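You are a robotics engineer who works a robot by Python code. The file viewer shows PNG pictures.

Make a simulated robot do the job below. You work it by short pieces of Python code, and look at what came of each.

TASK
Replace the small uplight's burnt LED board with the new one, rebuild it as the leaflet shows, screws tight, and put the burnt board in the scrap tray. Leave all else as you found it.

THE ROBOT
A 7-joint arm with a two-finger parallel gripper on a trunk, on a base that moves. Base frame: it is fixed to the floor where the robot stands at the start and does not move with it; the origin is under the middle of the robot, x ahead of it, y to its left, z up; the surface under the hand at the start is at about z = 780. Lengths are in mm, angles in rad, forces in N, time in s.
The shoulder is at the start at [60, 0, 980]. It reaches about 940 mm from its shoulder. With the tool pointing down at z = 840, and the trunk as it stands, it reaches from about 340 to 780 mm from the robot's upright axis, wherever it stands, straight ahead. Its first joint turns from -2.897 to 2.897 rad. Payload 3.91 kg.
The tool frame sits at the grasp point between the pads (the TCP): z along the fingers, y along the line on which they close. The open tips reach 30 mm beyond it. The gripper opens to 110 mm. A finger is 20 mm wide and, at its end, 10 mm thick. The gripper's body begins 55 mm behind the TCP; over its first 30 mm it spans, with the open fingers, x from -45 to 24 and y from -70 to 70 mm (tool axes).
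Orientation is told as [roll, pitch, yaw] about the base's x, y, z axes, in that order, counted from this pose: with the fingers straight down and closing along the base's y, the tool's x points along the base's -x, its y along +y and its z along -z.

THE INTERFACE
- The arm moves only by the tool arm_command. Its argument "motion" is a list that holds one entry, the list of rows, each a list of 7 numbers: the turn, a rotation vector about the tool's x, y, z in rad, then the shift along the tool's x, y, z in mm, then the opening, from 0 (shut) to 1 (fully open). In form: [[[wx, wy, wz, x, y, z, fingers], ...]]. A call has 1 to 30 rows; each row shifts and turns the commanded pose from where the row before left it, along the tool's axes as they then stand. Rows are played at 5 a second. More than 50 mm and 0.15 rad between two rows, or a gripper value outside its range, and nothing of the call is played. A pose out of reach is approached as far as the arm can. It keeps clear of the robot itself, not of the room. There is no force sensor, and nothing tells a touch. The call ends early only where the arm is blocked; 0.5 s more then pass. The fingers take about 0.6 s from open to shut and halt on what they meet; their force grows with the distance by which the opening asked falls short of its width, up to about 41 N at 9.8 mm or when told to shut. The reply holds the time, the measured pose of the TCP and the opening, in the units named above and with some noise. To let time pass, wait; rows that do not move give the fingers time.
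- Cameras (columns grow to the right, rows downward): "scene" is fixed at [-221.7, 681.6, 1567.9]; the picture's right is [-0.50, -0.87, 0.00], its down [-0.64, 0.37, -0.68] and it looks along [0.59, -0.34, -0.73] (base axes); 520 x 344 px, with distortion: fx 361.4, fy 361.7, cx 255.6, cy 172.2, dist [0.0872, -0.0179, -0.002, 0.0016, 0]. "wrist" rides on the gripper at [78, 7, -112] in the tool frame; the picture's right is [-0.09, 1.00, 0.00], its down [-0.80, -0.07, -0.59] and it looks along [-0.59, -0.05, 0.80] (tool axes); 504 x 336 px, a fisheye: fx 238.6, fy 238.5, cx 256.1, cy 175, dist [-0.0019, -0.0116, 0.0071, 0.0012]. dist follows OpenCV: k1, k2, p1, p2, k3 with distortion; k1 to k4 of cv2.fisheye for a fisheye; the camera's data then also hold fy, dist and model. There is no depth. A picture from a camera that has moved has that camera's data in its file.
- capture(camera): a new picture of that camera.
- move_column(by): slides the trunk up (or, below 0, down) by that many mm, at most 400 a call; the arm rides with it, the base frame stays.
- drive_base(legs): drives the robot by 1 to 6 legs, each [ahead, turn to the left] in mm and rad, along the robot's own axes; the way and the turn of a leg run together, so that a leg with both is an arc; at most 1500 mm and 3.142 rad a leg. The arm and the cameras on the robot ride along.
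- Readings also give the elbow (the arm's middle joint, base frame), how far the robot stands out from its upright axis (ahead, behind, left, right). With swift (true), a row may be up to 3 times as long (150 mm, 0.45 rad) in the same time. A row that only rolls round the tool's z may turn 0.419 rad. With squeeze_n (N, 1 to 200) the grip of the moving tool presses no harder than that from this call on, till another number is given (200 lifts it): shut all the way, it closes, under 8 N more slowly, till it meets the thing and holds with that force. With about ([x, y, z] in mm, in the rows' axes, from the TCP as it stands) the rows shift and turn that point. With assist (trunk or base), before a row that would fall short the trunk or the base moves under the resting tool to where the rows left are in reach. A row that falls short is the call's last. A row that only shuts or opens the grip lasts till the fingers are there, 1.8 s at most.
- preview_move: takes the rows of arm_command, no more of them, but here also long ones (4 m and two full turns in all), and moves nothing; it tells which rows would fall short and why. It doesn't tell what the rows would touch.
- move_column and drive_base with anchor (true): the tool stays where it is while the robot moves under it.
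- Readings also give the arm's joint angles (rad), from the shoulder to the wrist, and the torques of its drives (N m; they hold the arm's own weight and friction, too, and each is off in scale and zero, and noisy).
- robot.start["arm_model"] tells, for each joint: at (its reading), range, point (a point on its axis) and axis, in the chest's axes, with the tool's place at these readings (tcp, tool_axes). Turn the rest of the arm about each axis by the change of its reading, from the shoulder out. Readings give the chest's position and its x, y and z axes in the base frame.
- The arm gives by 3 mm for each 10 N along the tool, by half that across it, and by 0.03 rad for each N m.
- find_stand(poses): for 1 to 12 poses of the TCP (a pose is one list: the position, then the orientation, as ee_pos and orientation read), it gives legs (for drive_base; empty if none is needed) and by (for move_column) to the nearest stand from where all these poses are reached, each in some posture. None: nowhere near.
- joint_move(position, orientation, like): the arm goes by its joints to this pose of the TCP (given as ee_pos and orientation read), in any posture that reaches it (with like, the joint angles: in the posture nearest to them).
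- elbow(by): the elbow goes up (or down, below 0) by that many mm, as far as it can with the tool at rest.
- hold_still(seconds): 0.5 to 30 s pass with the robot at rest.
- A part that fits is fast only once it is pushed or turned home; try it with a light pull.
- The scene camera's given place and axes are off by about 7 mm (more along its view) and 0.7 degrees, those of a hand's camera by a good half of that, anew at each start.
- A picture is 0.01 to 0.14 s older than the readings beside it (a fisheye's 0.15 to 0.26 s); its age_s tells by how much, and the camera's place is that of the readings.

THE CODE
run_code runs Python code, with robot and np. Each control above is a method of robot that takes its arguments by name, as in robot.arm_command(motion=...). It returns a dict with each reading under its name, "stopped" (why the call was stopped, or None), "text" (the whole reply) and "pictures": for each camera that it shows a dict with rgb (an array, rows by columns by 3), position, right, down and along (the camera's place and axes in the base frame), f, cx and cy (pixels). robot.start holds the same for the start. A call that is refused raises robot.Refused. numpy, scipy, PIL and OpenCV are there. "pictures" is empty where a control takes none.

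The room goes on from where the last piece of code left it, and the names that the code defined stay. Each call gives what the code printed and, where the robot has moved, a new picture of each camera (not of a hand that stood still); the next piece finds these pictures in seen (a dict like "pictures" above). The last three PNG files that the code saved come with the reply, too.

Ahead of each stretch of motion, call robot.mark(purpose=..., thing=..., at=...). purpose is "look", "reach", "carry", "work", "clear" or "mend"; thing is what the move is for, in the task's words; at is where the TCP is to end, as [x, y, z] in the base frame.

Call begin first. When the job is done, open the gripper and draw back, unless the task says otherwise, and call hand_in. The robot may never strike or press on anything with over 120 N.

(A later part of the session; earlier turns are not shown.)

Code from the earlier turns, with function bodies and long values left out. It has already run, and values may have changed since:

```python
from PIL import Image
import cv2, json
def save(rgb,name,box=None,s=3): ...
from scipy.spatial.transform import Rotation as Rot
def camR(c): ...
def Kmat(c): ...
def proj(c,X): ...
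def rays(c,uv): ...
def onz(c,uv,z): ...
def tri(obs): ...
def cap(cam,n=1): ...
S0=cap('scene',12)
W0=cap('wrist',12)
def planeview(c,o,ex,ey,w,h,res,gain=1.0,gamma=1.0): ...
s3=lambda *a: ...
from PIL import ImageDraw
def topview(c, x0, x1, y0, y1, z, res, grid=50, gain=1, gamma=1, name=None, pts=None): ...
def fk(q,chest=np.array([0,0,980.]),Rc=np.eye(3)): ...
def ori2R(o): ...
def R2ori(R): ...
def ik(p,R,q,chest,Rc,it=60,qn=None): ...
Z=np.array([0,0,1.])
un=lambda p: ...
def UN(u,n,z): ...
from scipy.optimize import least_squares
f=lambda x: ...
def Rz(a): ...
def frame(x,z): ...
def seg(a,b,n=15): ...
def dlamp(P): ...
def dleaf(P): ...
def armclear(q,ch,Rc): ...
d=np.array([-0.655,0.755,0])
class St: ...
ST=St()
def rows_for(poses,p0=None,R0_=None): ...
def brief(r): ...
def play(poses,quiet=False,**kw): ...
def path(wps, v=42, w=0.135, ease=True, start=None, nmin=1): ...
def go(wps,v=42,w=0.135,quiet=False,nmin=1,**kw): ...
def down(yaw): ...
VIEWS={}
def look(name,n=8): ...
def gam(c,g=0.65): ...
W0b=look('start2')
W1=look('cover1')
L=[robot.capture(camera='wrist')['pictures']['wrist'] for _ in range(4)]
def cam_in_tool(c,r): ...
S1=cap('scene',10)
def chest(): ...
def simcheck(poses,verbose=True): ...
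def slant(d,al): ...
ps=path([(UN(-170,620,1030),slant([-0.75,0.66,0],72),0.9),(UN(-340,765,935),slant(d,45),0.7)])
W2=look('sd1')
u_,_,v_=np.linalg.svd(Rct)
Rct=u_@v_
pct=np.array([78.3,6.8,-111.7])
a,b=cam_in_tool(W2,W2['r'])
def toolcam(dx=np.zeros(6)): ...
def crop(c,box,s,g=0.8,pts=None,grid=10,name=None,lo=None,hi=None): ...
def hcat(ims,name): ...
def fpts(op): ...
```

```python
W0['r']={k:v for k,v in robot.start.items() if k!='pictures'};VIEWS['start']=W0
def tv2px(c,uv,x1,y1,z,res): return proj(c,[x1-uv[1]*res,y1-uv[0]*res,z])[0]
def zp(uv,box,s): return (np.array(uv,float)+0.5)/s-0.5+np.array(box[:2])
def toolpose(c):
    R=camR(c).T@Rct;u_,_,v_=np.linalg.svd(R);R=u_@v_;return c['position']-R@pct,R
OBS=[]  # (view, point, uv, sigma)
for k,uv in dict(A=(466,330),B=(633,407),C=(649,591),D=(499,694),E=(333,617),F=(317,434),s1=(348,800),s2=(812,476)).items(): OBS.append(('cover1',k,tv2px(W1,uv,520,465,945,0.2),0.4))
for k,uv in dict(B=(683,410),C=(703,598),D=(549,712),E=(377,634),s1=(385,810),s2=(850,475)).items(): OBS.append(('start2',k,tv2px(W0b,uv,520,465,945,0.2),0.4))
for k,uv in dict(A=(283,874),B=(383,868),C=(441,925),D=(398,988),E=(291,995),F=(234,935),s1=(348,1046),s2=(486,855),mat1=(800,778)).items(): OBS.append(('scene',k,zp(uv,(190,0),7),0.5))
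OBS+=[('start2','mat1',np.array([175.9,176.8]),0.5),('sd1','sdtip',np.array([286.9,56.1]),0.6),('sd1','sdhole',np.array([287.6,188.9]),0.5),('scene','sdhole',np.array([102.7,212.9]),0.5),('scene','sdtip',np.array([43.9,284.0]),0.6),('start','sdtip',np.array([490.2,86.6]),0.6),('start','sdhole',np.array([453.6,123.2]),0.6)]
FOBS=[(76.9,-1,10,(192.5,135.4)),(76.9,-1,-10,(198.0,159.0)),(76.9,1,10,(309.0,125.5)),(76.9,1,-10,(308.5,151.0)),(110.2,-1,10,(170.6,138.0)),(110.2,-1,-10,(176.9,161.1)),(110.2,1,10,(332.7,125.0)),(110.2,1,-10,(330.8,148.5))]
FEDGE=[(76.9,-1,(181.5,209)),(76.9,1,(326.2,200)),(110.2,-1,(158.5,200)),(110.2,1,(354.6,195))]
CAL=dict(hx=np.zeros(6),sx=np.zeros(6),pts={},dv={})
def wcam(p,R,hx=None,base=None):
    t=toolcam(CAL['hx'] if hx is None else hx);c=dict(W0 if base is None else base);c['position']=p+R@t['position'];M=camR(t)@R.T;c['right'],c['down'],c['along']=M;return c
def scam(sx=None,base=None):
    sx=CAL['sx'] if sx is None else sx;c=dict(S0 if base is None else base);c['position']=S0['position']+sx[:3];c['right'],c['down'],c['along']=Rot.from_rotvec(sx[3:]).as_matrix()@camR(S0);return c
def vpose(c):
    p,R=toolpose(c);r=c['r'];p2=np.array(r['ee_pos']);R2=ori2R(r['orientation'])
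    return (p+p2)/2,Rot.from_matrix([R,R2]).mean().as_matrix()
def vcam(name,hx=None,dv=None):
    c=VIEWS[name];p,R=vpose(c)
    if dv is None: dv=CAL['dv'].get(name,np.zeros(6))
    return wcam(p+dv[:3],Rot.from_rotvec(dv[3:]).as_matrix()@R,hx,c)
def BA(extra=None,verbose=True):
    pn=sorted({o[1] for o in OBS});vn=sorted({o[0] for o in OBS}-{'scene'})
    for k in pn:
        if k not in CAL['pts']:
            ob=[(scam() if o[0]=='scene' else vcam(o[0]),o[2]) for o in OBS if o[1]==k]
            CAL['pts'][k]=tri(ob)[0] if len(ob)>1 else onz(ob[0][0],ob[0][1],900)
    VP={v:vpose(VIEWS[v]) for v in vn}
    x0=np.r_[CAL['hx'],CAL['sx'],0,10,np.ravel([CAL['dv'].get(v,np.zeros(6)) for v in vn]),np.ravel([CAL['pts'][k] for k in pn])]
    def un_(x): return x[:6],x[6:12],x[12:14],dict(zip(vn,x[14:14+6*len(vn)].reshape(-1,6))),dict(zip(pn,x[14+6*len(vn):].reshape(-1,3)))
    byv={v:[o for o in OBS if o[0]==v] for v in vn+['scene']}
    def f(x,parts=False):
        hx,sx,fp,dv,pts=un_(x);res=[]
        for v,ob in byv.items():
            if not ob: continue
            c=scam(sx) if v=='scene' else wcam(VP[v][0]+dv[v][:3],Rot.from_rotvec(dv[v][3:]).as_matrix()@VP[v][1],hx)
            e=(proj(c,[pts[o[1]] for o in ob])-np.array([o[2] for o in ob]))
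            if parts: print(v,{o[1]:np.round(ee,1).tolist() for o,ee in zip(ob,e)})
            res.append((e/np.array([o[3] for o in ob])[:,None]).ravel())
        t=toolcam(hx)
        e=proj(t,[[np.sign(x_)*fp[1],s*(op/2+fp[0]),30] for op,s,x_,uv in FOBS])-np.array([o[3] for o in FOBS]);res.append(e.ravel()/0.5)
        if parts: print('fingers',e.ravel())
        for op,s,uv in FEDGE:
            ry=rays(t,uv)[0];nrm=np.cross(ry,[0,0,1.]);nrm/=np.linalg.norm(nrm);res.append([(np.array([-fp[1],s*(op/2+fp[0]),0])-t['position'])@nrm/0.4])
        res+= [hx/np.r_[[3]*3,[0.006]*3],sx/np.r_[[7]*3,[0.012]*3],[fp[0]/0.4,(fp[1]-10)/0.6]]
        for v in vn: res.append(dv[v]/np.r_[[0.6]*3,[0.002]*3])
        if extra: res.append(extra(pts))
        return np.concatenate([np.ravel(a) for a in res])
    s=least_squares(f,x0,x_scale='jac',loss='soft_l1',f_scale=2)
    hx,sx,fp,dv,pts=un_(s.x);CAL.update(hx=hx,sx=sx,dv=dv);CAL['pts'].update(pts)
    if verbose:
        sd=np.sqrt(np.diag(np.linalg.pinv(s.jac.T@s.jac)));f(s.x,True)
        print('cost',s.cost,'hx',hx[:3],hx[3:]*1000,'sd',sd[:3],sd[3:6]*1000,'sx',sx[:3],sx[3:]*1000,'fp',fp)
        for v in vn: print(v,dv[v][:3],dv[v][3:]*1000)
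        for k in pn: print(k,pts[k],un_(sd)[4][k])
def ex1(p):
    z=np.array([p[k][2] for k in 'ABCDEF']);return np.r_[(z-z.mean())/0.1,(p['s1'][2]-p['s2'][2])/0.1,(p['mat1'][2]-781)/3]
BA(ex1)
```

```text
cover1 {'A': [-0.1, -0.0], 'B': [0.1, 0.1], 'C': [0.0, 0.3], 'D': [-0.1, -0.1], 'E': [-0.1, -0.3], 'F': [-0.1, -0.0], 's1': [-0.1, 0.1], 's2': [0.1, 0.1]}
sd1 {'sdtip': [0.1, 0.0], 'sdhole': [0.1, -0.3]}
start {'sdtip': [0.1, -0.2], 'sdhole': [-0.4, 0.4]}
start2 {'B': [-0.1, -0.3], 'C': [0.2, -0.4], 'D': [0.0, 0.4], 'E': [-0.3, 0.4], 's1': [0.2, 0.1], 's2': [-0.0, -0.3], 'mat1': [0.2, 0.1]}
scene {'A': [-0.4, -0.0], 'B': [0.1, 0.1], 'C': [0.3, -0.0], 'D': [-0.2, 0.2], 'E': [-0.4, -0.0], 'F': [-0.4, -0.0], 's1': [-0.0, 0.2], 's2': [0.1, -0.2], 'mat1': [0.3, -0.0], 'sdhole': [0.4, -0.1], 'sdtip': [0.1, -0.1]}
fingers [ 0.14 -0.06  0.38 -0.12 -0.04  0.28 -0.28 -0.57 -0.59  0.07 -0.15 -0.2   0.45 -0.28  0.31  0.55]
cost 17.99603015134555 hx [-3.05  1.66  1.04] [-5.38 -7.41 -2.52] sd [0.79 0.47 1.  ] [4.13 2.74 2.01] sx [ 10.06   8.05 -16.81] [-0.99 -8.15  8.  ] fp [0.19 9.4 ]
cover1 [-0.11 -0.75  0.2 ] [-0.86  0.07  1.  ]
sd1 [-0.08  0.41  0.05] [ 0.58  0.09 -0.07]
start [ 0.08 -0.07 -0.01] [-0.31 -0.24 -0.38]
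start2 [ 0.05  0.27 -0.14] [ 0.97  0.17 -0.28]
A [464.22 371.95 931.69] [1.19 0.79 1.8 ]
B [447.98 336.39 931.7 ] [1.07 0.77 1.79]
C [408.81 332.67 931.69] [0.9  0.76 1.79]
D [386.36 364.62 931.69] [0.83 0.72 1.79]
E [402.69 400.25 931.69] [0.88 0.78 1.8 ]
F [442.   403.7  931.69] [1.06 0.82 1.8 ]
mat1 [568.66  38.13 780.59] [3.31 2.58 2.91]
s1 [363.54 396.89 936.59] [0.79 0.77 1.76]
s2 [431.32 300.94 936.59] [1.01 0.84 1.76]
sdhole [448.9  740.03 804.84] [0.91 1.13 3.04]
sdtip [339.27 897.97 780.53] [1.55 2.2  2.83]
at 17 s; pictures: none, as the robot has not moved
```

```python
def axview(c,o,d,z,res=0.2,L=(-20,230),Wd=45,g=0.8):
    d=np.array([d[0],d[1],0.]);d/=np.linalg.norm(d);l=np.cross(Z,d)
    im=Image.fromarray(planeview(c,np.array([o[0],o[1],z])+d*L[0]+l*Wd,d,-l,L[1]-L[0],2*Wd,res,1,g));dr=ImageDraw.Draw(im)
    for s in range(int(L[0]),int(L[1]),10):
        for t in range(-40,41,10):
            u,v=(s-L[0])/res,(Wd-t)/res;dr.line([(u-2,v),(u+2,v)],fill=(0,255,255));dr.line([(u,v-2),(u,v+2)],fill=(0,255,255))
        dr.text(((s-L[0])/res,2),str(s),fill=(255,255,0))
    return im
def vcat(ims,name):
    W=max(i.width for i in ims);H=sum(i.height for i in ims);o=Image.new('RGB',(W,H));y=0
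    for i in ims:o.paste(i,(0,y));y+=i.height
    o.save(name);return o
o=np.array([460,730,0.]);d=np.array([-0.585,0.811,0])
vcat([axview(c,o,d,792) for c in (vcam('sd1'),vcam('start'),scam())],'a.png')
```

```text
at 17 s; pictures: a.png
```

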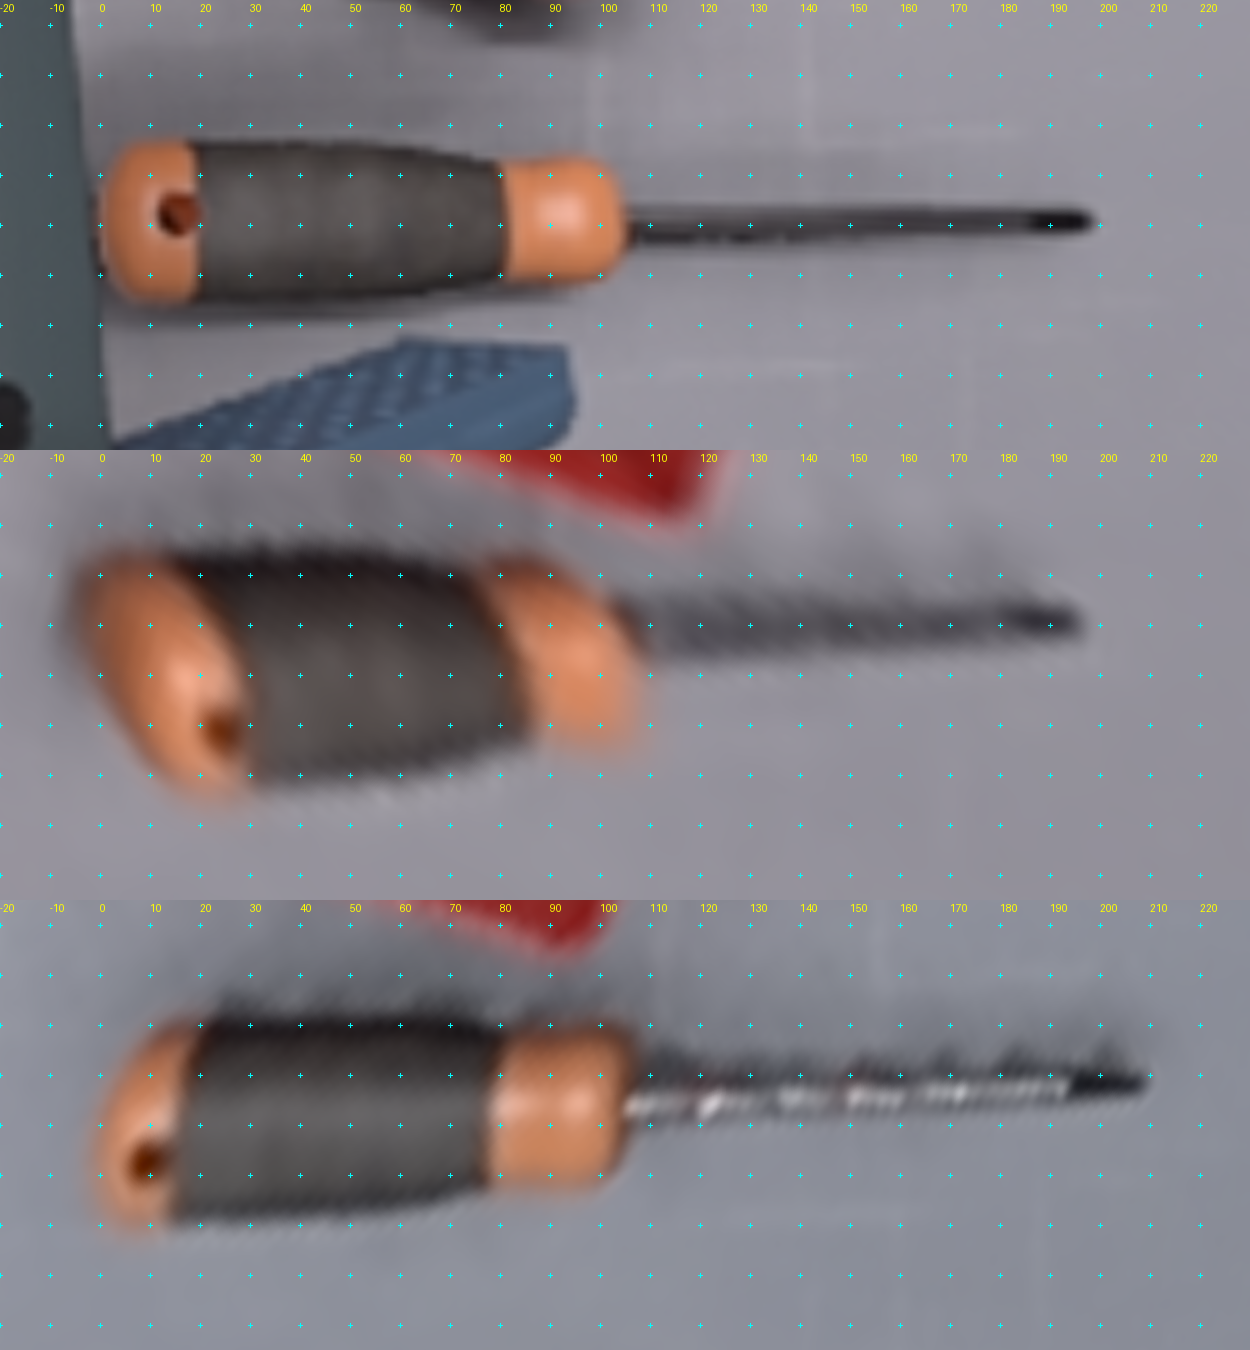

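```python
# the tracked commanded pose started from one noisy reading: shift it by the mean offset seen since
def rebase(dp,dr=np.zeros(3)):
    ST.p=ST.p+np.array(dp,float);ST.R=Rot.from_rotvec(dr).as_matrix()@ST.R
for n in('cover1','sd1'):
    p,R=vpose(VIEWS[n]);print(p-VIEWS[n]['cmd'][0],1000*Rot.from_matrix(R@VIEWS[n]['cmd'][1].T).as_rotvec())
rebase([-1.8,1.4,-1.3],[-0.001,0.004,0.003])
d=d/np.linalg.norm(d);lft=np.cross(Z,d)
SDo=o+lft*0.6;SDd=d.copy()
Rg=slant(SDd,24);Pg=SDo+SDd*31+Z*803
ps=path([(Pg+Z*42-SDd*12,Rg,0.56)]);simcheck(ps)
play(ps)
W3=look('sd2');crop(W3,(120,0,400,215),5,name='a.png')
vcat([axview(vcam(n),o,d,792) for n in('sd1','sd2')],'b.png')
S2=cap('scene',6);crop(S2,(20,100,220,300),6,name='c.png')
```

```text
[-2.3   0.9  -1.64] [-2.19  4.36  3.93]
[-2.2   1.29 -2.17] [-0.23  5.18  2.26]
rows 4 arm clearance lamp/leaf [125. 105.] q end [0.12 1.21 0.11 1.27 1.34 1.07 0.75] qmin [-0.02  0.95 -0.05  1.27  1.13  1.02  0.75] qmax [0.12 1.21 0.11 1.4  1.34 1.07 0.98]
t 18.8 pos [451.  744.5 845.5] err [ 2.6  -0.56  0.5 ] rot err(mrad) [ 2. -0. -5.] open 61.5 
   q [0.13 1.21 0.12 1.26 1.33 1.07 0.75] tau [  0.19 -24.95   1.68  -5.77   0.66   0.9    0.02] chest z 1080.3
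at 19 s; pictures: scene, wrist, a.png, b.png, c.png
```

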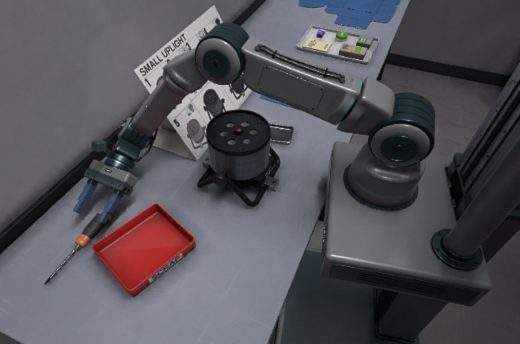

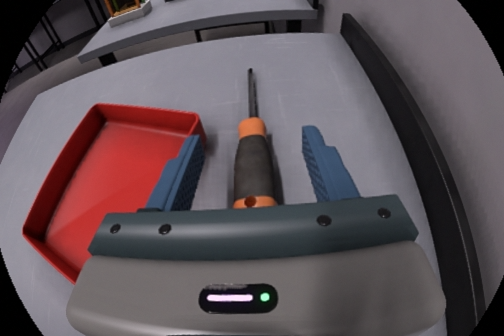

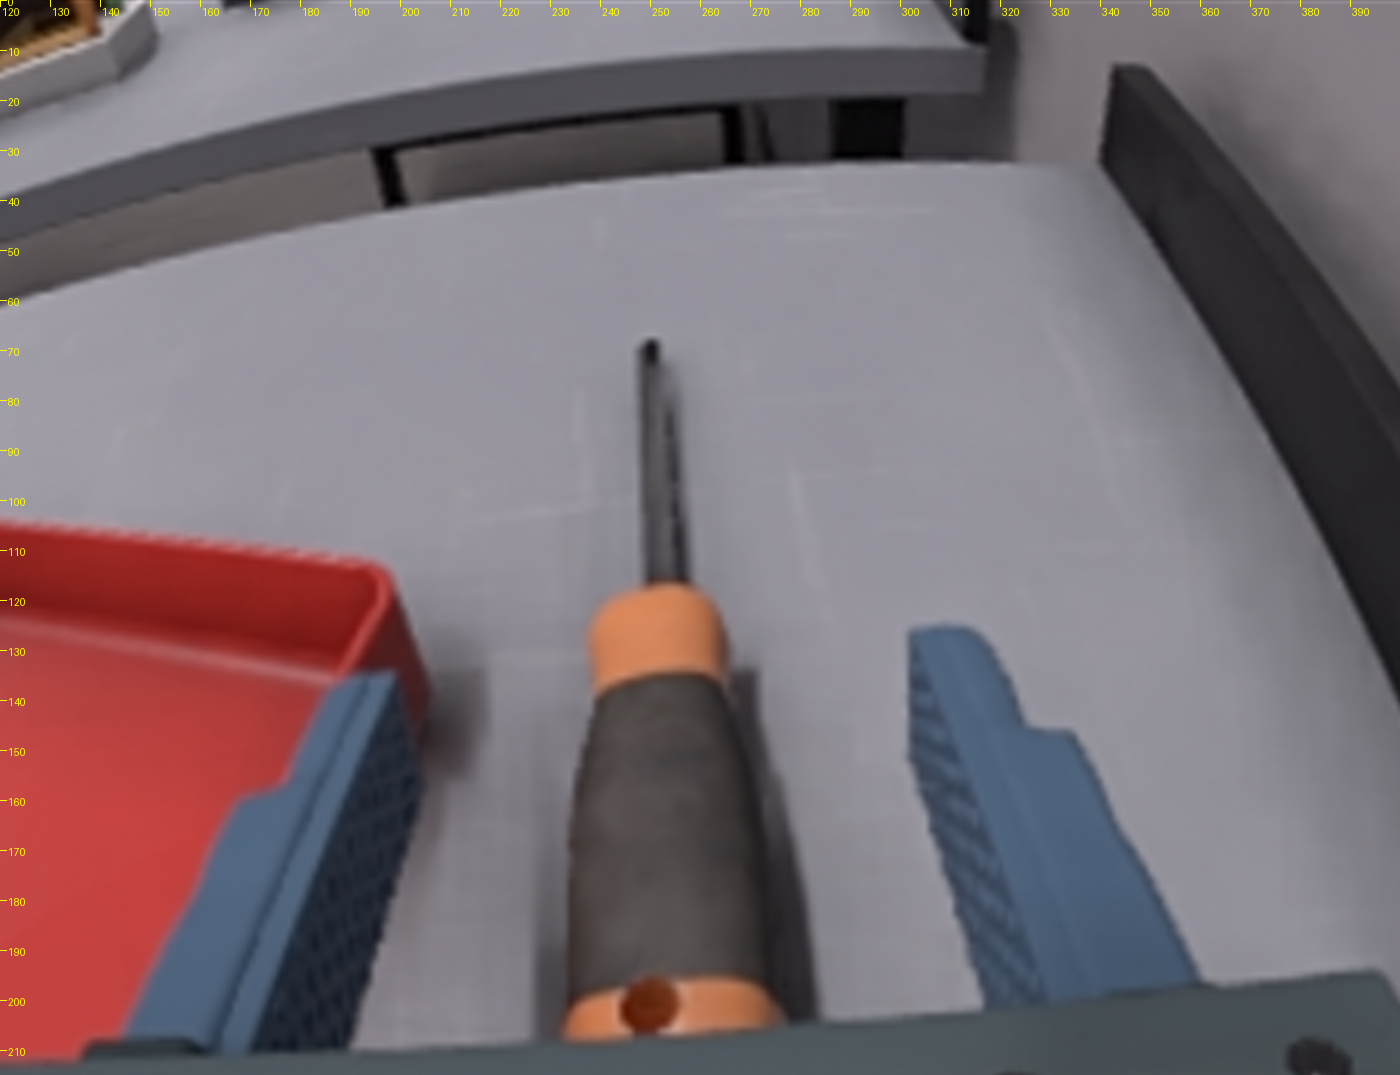

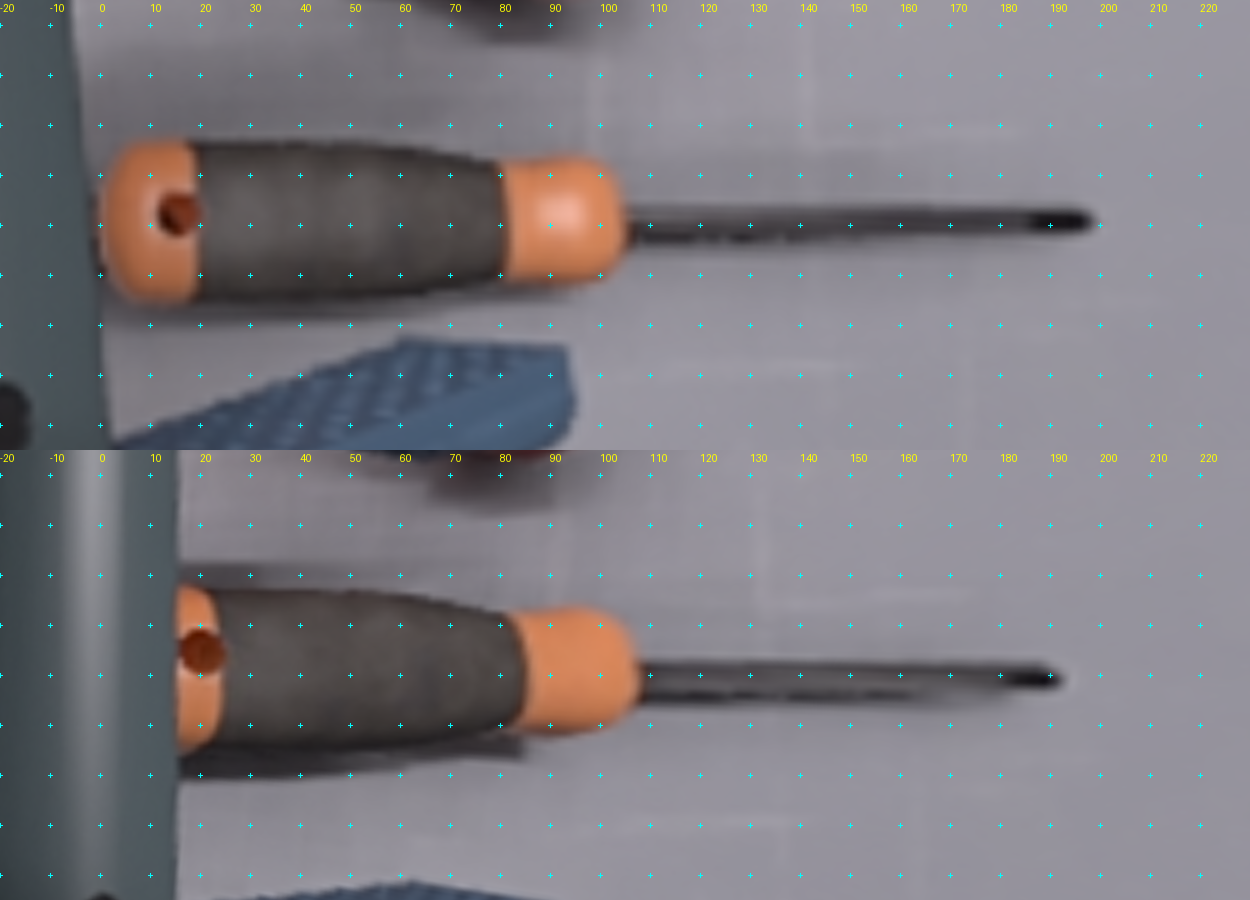

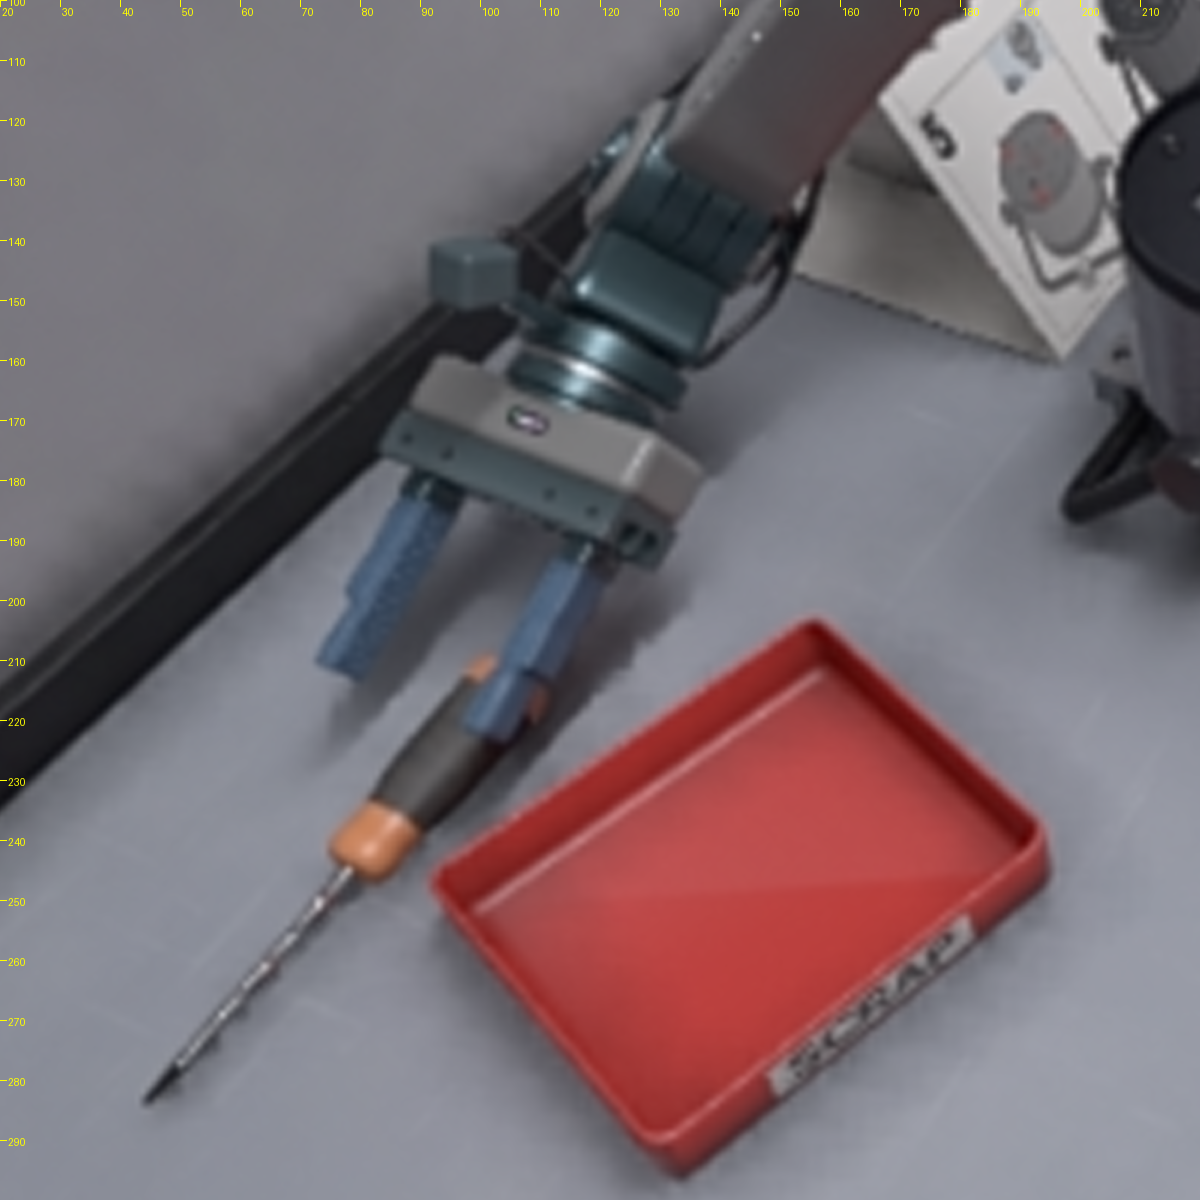

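```python
from scipy.ndimage import gaussian_filter
OBS+=[('sd2','sdtip',np.array([250.3,67.8]),0.6),('sd2','sdhole',np.array([249.8,201.0]),0.5)]
def hp(a,s1=0.8,s2=5): a=a.astype(float).mean(2) if a.ndim==3 else a.astype(float);return gaussian_filter(a,s1)-gaussian_filter(a,s2)
def pv(c,o,ex,ey,w,h,res):
    u,v=np.meshgrid(np.arange(int(w/res))*res,np.arange(int(h/res))*res)
    X=np.asarray(o,float)+u.reshape(-1,1)*np.asarray(ex,float)+v.reshape(-1,1)*np.asarray(ey,float)
    p=proj(c,X).astype(np.float32)
    return cv2.remap(np.asarray(c['rgb'],np.float32),p[:,0].reshape(u.shape),p[:,1].reshape(u.shape),cv2.INTER_CUBIC)
ims=[]
for n in('sd1','sd2'):
    a=hp(pv(vcam(n),o+Z*779+d*90+lft*80,d,-lft,300,200,0.5),1.5,8);ims.append(a)
vcat([Image.fromarray(np.clip(128+a*25,0,255).astype(np.uint8)).resize((900,600)).convert('RGB') for a in ims],'a.png')
def match(a,b,cx,cy,hw,hh,sr=10):
    t=a[cy-hh:cy+hh,cx-hw:cx+hw].astype(np.float32);s=b[cy-hh-sr:cy+hh+sr,cx-hw-sr:cx+hw+sr].astype(np.float32)
    m=cv2.matchTemplate(s,t,cv2.TM_CCOEFF_NORMED);j,i=np.unravel_index(m.argmax(),m.shape)
    def sub(l,c,r): return 0.5*(l-r)/(l-2*c+r)
    di=sub(*m[j,i-1:i+2]) if 0<i<2*sr else 0;dj=sub(*m[j-1:j+2,i]) if 0<j<2*sr else 0
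    return i-sr+di,j-sr+dj,m.max()
for k,(cx,cy,hw,hh) in enumerate([(130,105,55,30),(110,230,60,35),(380,260,80,60),(330,90,80,50)]):
    print(k,np.round(match(ims[0],ims[1],cx,cy,hw,hh),2))
print(vcam('sd1')['position'],vcam('sd2')['position'])
```

```text
0 [-3.14  0.41  0.78]
1 [-3.4   0.49  0.92]
2 [-2.75 -8.45  0.88]
3 [-2.49  0.76  0.79]
[ 448.95  707.94 1064.2 ] [498.56 691.95 958.58]
at 19 s; pictures: a.png
```

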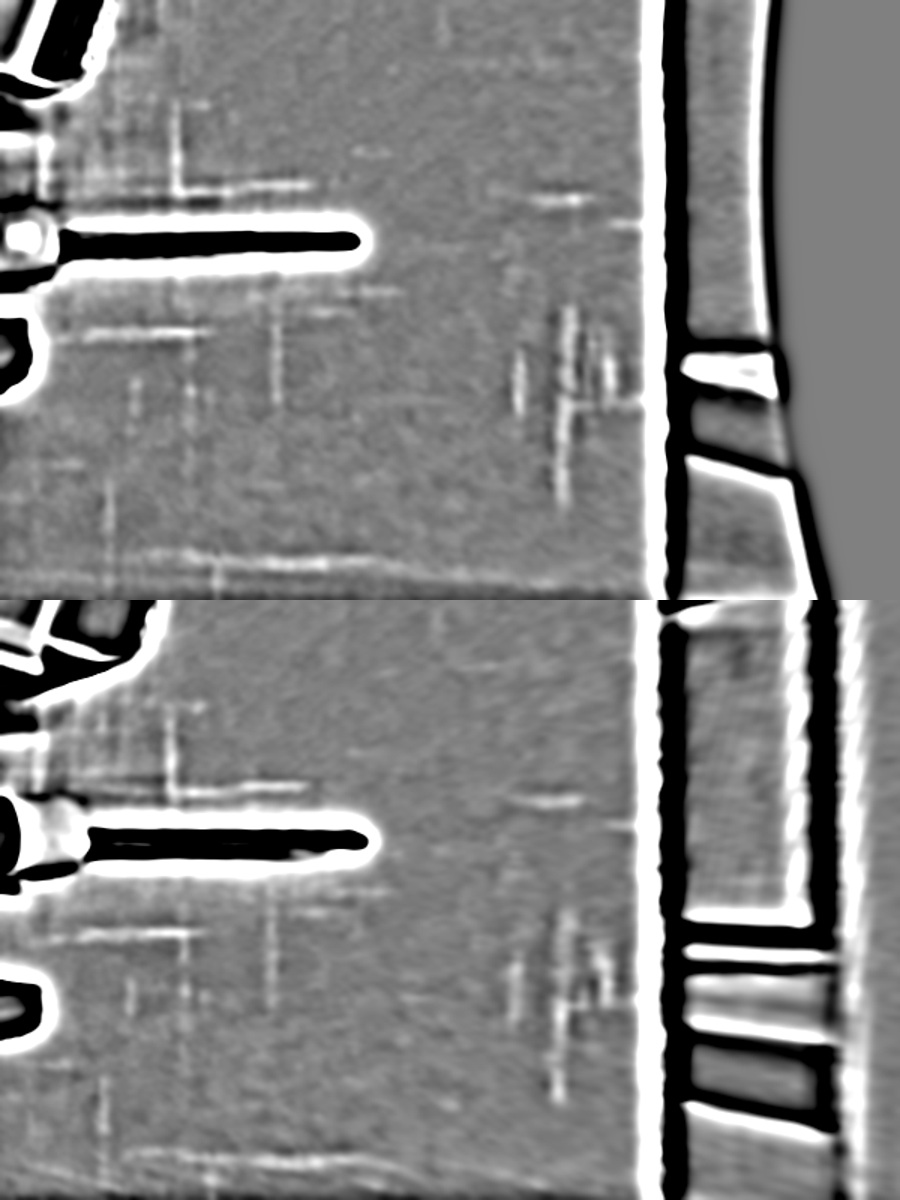

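```python
for k,(cx,cy,dx,dy) in enumerate([(130,105,-3.14,0.41),(110,230,-3.4,0.49),(378,262,-3.0,0.5),(330,90,-2.49,0.76)]):
    X=lambda a,b:o+Z*779+d*(90+a*0.5)+lft*(80-b*0.5)
    OBS+=[('sd1','t%d'%k,proj(vcam('sd1'),X(cx,cy))[0],0.3),('sd2','t%d'%k,proj(vcam('sd2'),X(cx+dx,cy+dy))[0],0.3)]
FOBS+=[(61.5,-1,10,(198.9,134.0)),(61.5,1,10,(301.8,126.0)),(61.5,1,-10,(301.8,151.3))]
def ex2(p):
    z=np.array([p[k][2] for k in 'ABCDEF']);t=np.array([p['t%d'%k][2] for k in range(4)]+[p['mat1'][2]-1])
    return np.r_[(z-z.mean())/0.1,(p['s1'][2]-p['s2'][2])/0.1,(t-t.mean())/0.3,(t.mean()-780)/4]
BA(ex2)
p,R=vpose(W3);print(p-ST.p,1000*Rot.from_matrix(R@ST.R.T).as_rotvec())
vcat([axview(vcam(n),o,d,z) for n,z in(('sd2',792),('sd2',784))],'b.png')
```

```text
cover1 {'A': [-0.1, -0.0], 'B': [0.1, 0.1], 'C': [0.0, 0.3], 'D': [-0.2, -0.1], 'E': [-0.1, -0.2], 'F': [-0.1, 0.0], 's1': [-0.1, 0.1], 's2': [0.1, 0.1]}
sd1 {'sdtip': [0.3, -0.2], 'sdhole': [-0.1, -0.2], 't0': [-0.1, 0.0], 't1': [0.1, 0.1], 't2': [0.0, -0.0], 't3': [-0.0, -0.0]}
sd2 {'sdtip': [-0.2, 0.2], 'sdhole': [0.1, -0.0], 't0': [0.1, -0.0], 't1': [-0.1, -0.1], 't2': [-0.0, 0.0], 't3': [0.0, 0.1]}
start {'sdtip': [0.2, -0.1], 'sdhole': [-0.4, 0.4]}
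start2 {'B': [-0.1, -0.3], 'C': [0.3, -0.4], 'D': [0.1, 0.4], 'E': [-0.3, 0.4], 's1': [0.2, 0.1], 's2': [-0.0, -0.3], 'mat1': [0.2, 0.1]}
scene {'A': [-0.4, -0.0], 'B': [0.1, 0.0], 'C': [0.3, -0.0], 'D': [-0.1, 0.2], 'E': [-0.4, 0.0], 'F': [-0.4, 0.0], 's1': [-0.0, 0.3], 's2': [0.1, -0.2], 'mat1': [0.3, 0.0], 'sdhole': [0.4, -0.1], 'sdtip': [0.1, -0.1]}
fingers [-0.24 -0.12  0.1  -0.01  0.56  0.14  0.27 -0.51 -0.72 -0.02 -0.17 -0.11  0.79 -0.4   0.6   0.63  4.2   0.07 -3.67  0.25 -3.81 -0.12]
cost 59.29358168485784 hx [-1.77  1.83 -0.18] [-1.85 -6.74 -2.56] sd [0.85 0.47 1.14] [3.62 2.58 1.86] sx [ 11.09   7.33 -17.78] [-1.83 -7.88  6.01] fp [0.92 9.6 ]
cover1 [ 0.03 -0.96  0.23] [-0.95 -0.05  1.08]
sd1 [-0.08  0.2   0.1 ] [ 0.52  0.23 -0.34]
sd2 [-0.07  0.21 -0.03] [-0.16 -0.24  0.3 ]
start [ 0.12 -0.07  0.  ] [-0.16 -0.39 -0.71]
start2 [-0.08  0.39 -0.16] [ 1.18  0.5  -0.15]
A [463.84 371.98 933.29] [1.22 0.81 1.86]
B [447.62 336.42 933.29] [1.1  0.79 1.85]
C [408.4  332.73 933.28] [0.93 0.78 1.85]
D [385.94 364.7  933.28] [0.86 0.75 1.85]
E [402.26 400.3  933.29] [0.91 0.82 1.86]
F [441.57 403.74 933.29] [1.1  0.85 1.86]
mat1 [572.03  35.58 778.16] [2.79 2.29 1.81]
s1 [363.13 396.97 938.15] [0.81 0.8  1.84]
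s2 [430.95 300.95 938.15] [1.04 0.84 1.84]
sdhole [449.34 738.96 806.95] [0.71 0.82 2.  ]
sdtip [340.23 896.66 782.75] [1.34 1.73 1.83]
t0 [346.41 839.91 777.16] [1.26 1.32 1.8 ]
t1 [403.75 868.76 777.13] [0.92 1.53 1.8 ]
t2 [337.71 987.68 777.16] [1.54 2.64 1.81]
t3 [281.32 917.38 777.18] [1.88 2.02 1.81]
[ 2.29 -0.49 -0.08] [ 1.36  0.38 -5.13]
at 19 s; pictures: b.png
```

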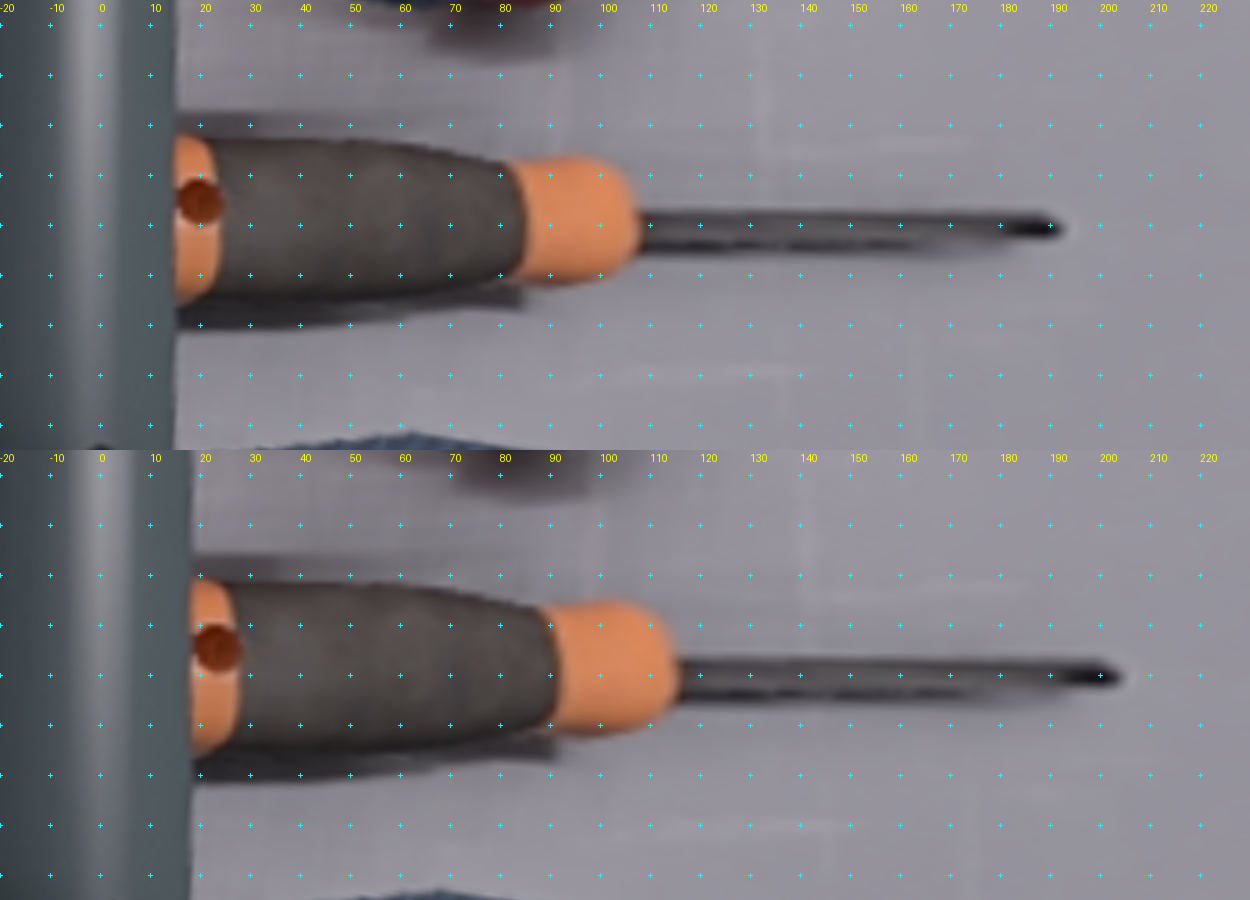

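```python
def hold(t=0.5):
    r=robot.hold_still(seconds=t);ST.r=r;ST.log.append((ST.p.copy(),ST.R.copy(),{k:v for k,v in r.items() if k!='pictures'}));return r
brief(hold())
W3b=look('sd2b')
a=hp(W3['rgb'],0.5,4);b=hp(W3b['rgb'],0.5,4)
for cx,cy in[(250,90),(190,115),(340,30),(320,220)]: print(np.round(match(a,b,cx,cy,22,18,6),2))
print(W3b['position']-W3['position'],vpose(W3b)[0]-ST.p,1000*Rot.from_matrix(vpose(W3b)[1]@ST.R.T).as_rotvec(),W3b['age_s'])
crop(W3b,(180,115,320,170),10,name='a.png',pts=proj(toolcam(CAL['hx']),fpts(ST.r['opening'])))
```

```text
t 19.3 pos [450.8 744.4 845.6] err [ 2.4  -0.66  0.6 ] rot err(mrad) [ 2. -0. -5.] open 61.5 
   q [0.13 1.21 0.12 1.26 1.33 1.07 0.75] tau [  0.1  -25.42   1.54  -5.86   0.72   0.82   0.04] chest z 1080.3 
[-0.05  3.54  0.96]
[-0.62 -0.27  0.97]
[ 0.03 -0.3   0.99]
[-0.07  0.04  0.96]
[-0.4 -0.1  0.1] [ 2.01 -0.62 -0.  ] [ 1.11  0.13 -5.03] 0.235
at 19 s; pictures: scene, wrist, a.png
```

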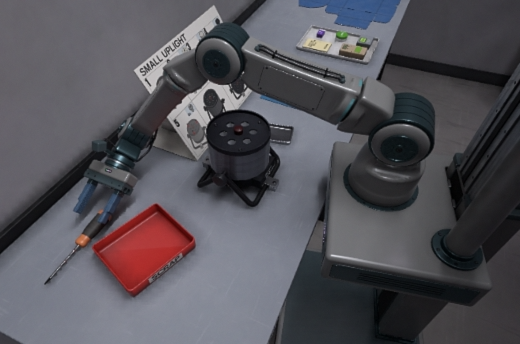

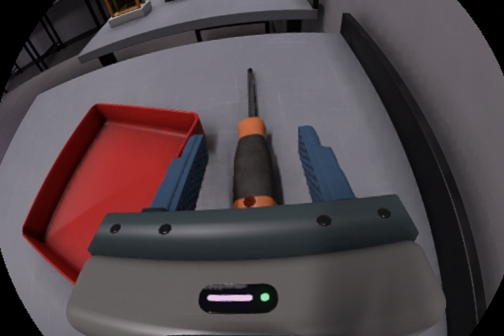

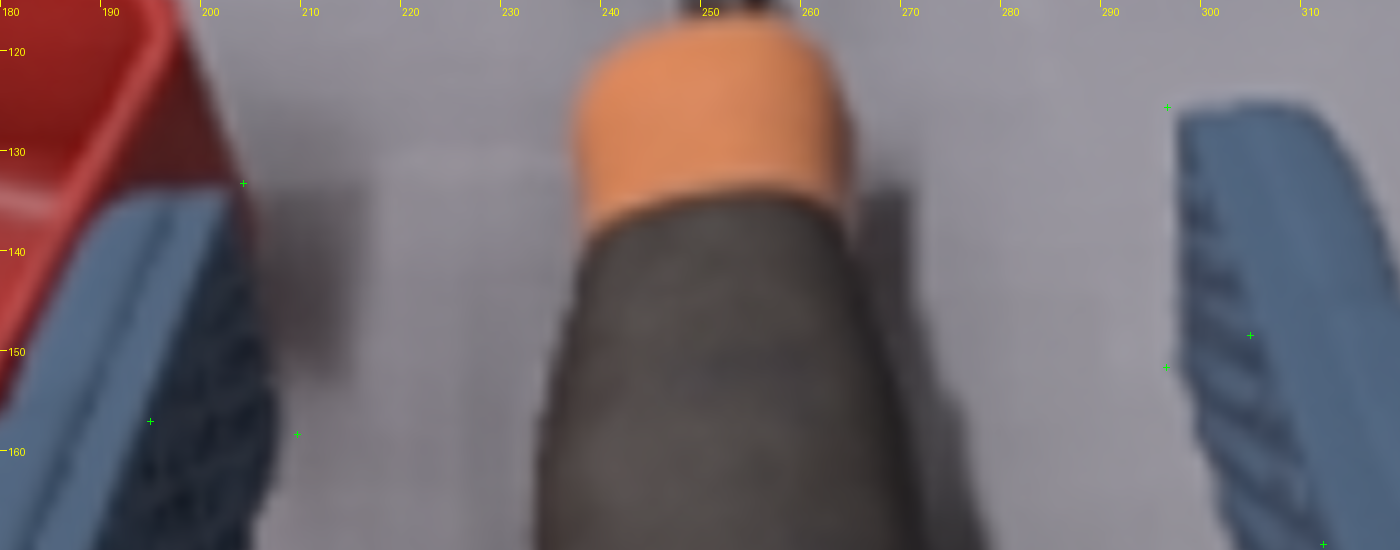

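```python
FOBS[-3:]=[(61.5,-1,10,(203.0,133.8)),(61.5,1,10,(297.8,126.3)),(61.5,1,-10,(298.0,151.5))]
BA(ex2,False);print(CAL['hx'][:3],CAL['hx'][3:]*1000,CAL['pts']['t0'],CAL['pts']['A'],CAL['pts']['sdtip'],CAL['pts']['sdhole'])
rebase([2.0,-0.6,0],[0.001,0,-0.005])
SDd=Rz(-0.008)@d;SDo=o+lft*1.4
Rg=slant(SDd,24);Pg=SDo+SDd*31+Z*802.5
go([(Pg,Rg,0.5)],v=18)
W4=look('sd3');crop(W4,(120,0,400,215),5,name='a.png')
S2=cap('scene',6);crop(S2,(40,130,200,290),7,name='c.png')
```

```text
[-2.57  1.67  0.85] [-3.31 -7.53 -2.51] [346.39 840.17 776.77] [464.17 371.96 932.26] [340.05 897.03 782.16] [449.06 739.36 806.46]
t 20.4 pos [441.3 754.7 802.7] err [0.37 0.23 0.2 ] rot err(mrad) [ 2. -0.  5.] open 55.9 
   q [0.12 1.31 0.14 1.2  1.34 1.04 0.72] tau [  0.18 -25.49   2.06  -5.42   0.77   0.8   -0.02] chest z 1080.4
at 20 s; pictures: scene, wrist, a.png, c.png
```

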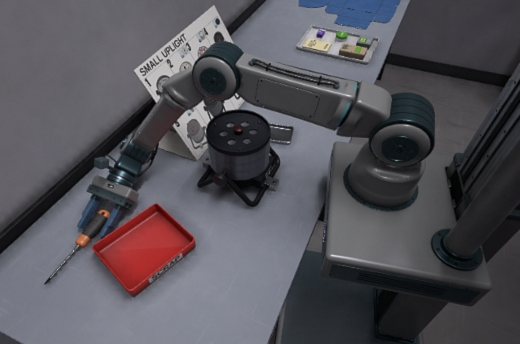

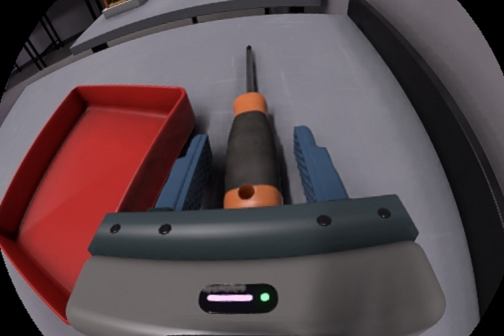

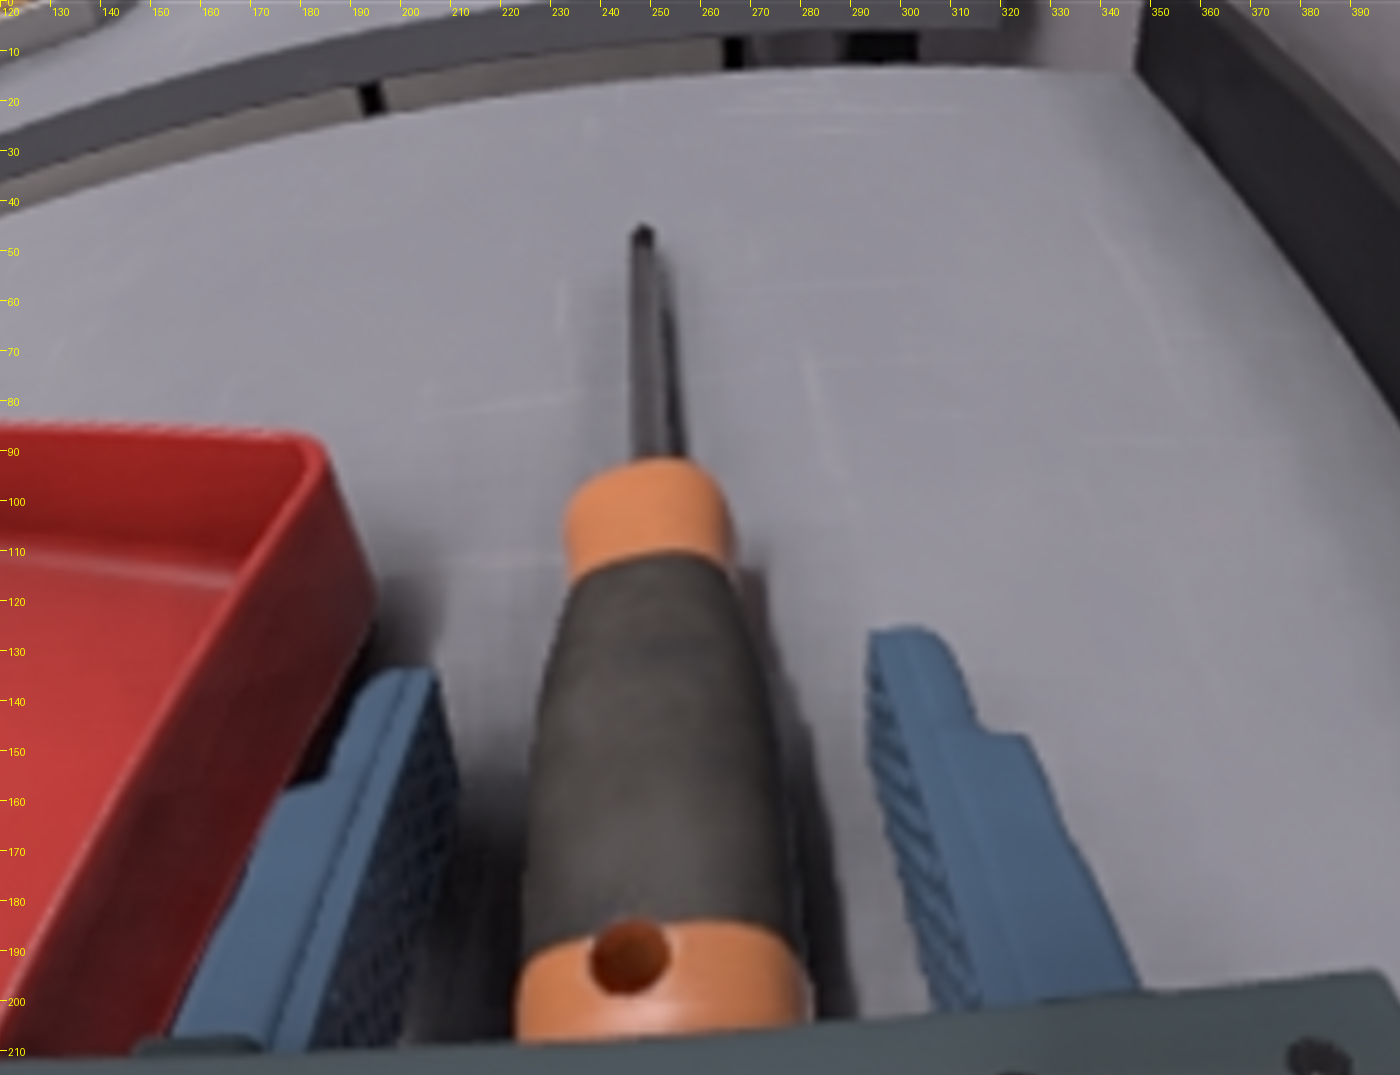

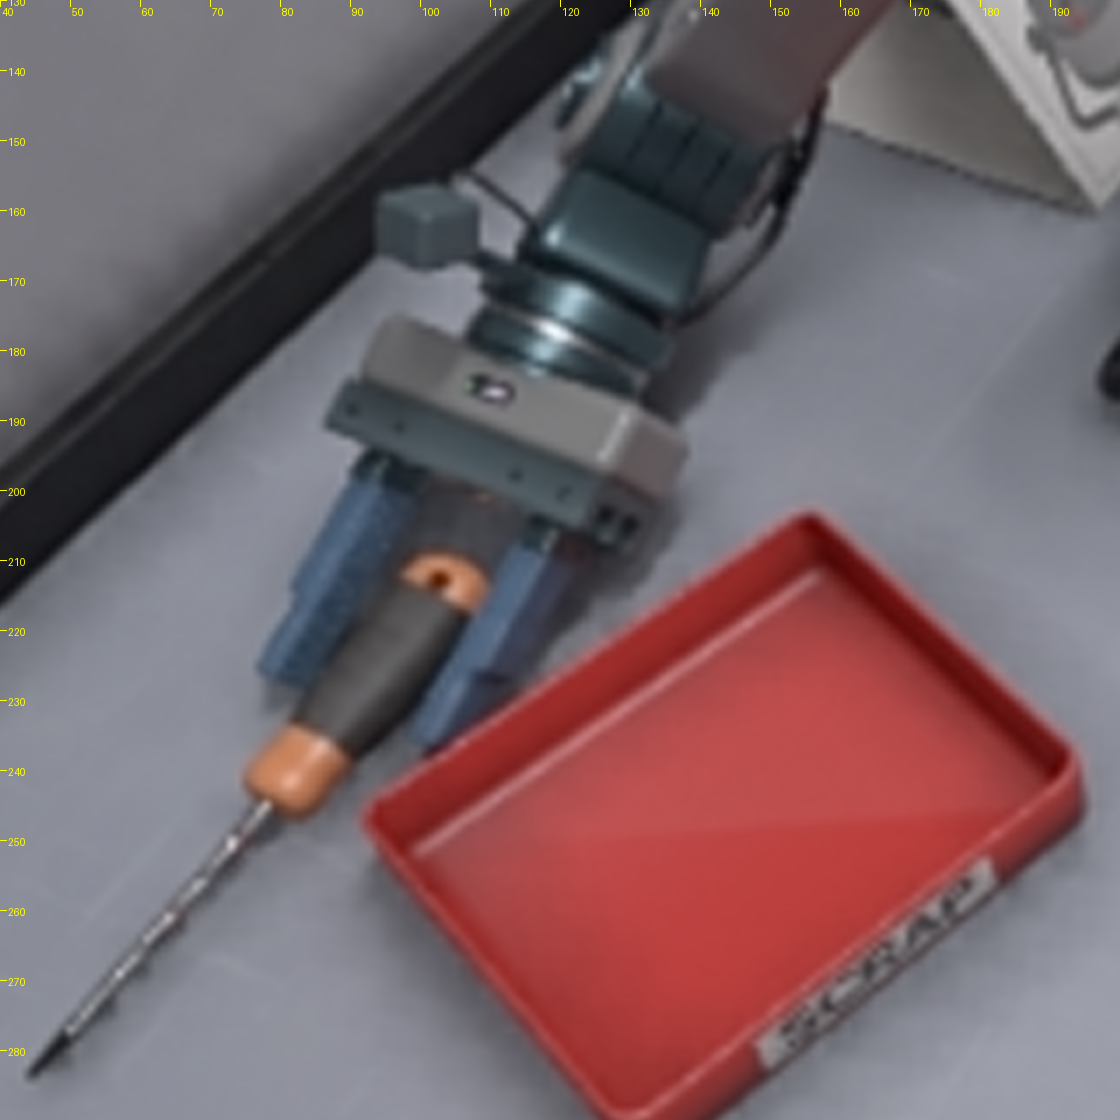

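```python
OBS+=[('sd3','sdtip',np.array([248.7,44.9]),0.6),('sd3','sdhole',np.array([246.0,191.4]),0.5)]
def grip(g,**kw): return play([(ST.p,ST.R,g)],**kw)
SDpick=(ST.p.copy(),ST.R.copy())
grip(0.0)
W5=look('sd4')
robot.mark(purpose='carry',thing='screwdriver',at=[363,397,1130])
go([(ST.p+Z*60,None,0)],v=25)
W6=look('sd5')
hcat([crop(c,(205,30,300,210),5) for c in(W4,W5,W6)],'a.png')
```

```text
t 21.4 pos [441.4 754.  802.8] err [ 0.47 -0.47  0.3 ] rot err(mrad) [ 2. -0.  5.] open 32.8 
   q [0.12 1.31 0.14 1.19 1.34 1.04 0.72] tau [  0.11 -24.96   1.89  -5.99   0.65   0.8    0.  ] chest z 1080.3 
t 22.6 pos [439.5 753.9 864.3] err [-1.43 -0.57  1.8 ] rot err(mrad) [-1. -2.  5.] open 32.8 
   q [0.11 1.17 0.12 1.29 1.35 1.05 0.77] tau [ -0.28 -24.55   2.08  -6.48   0.9    1.08   0.04] chest z 1080.8
at 23 s; pictures: scene, wrist, a.png
```

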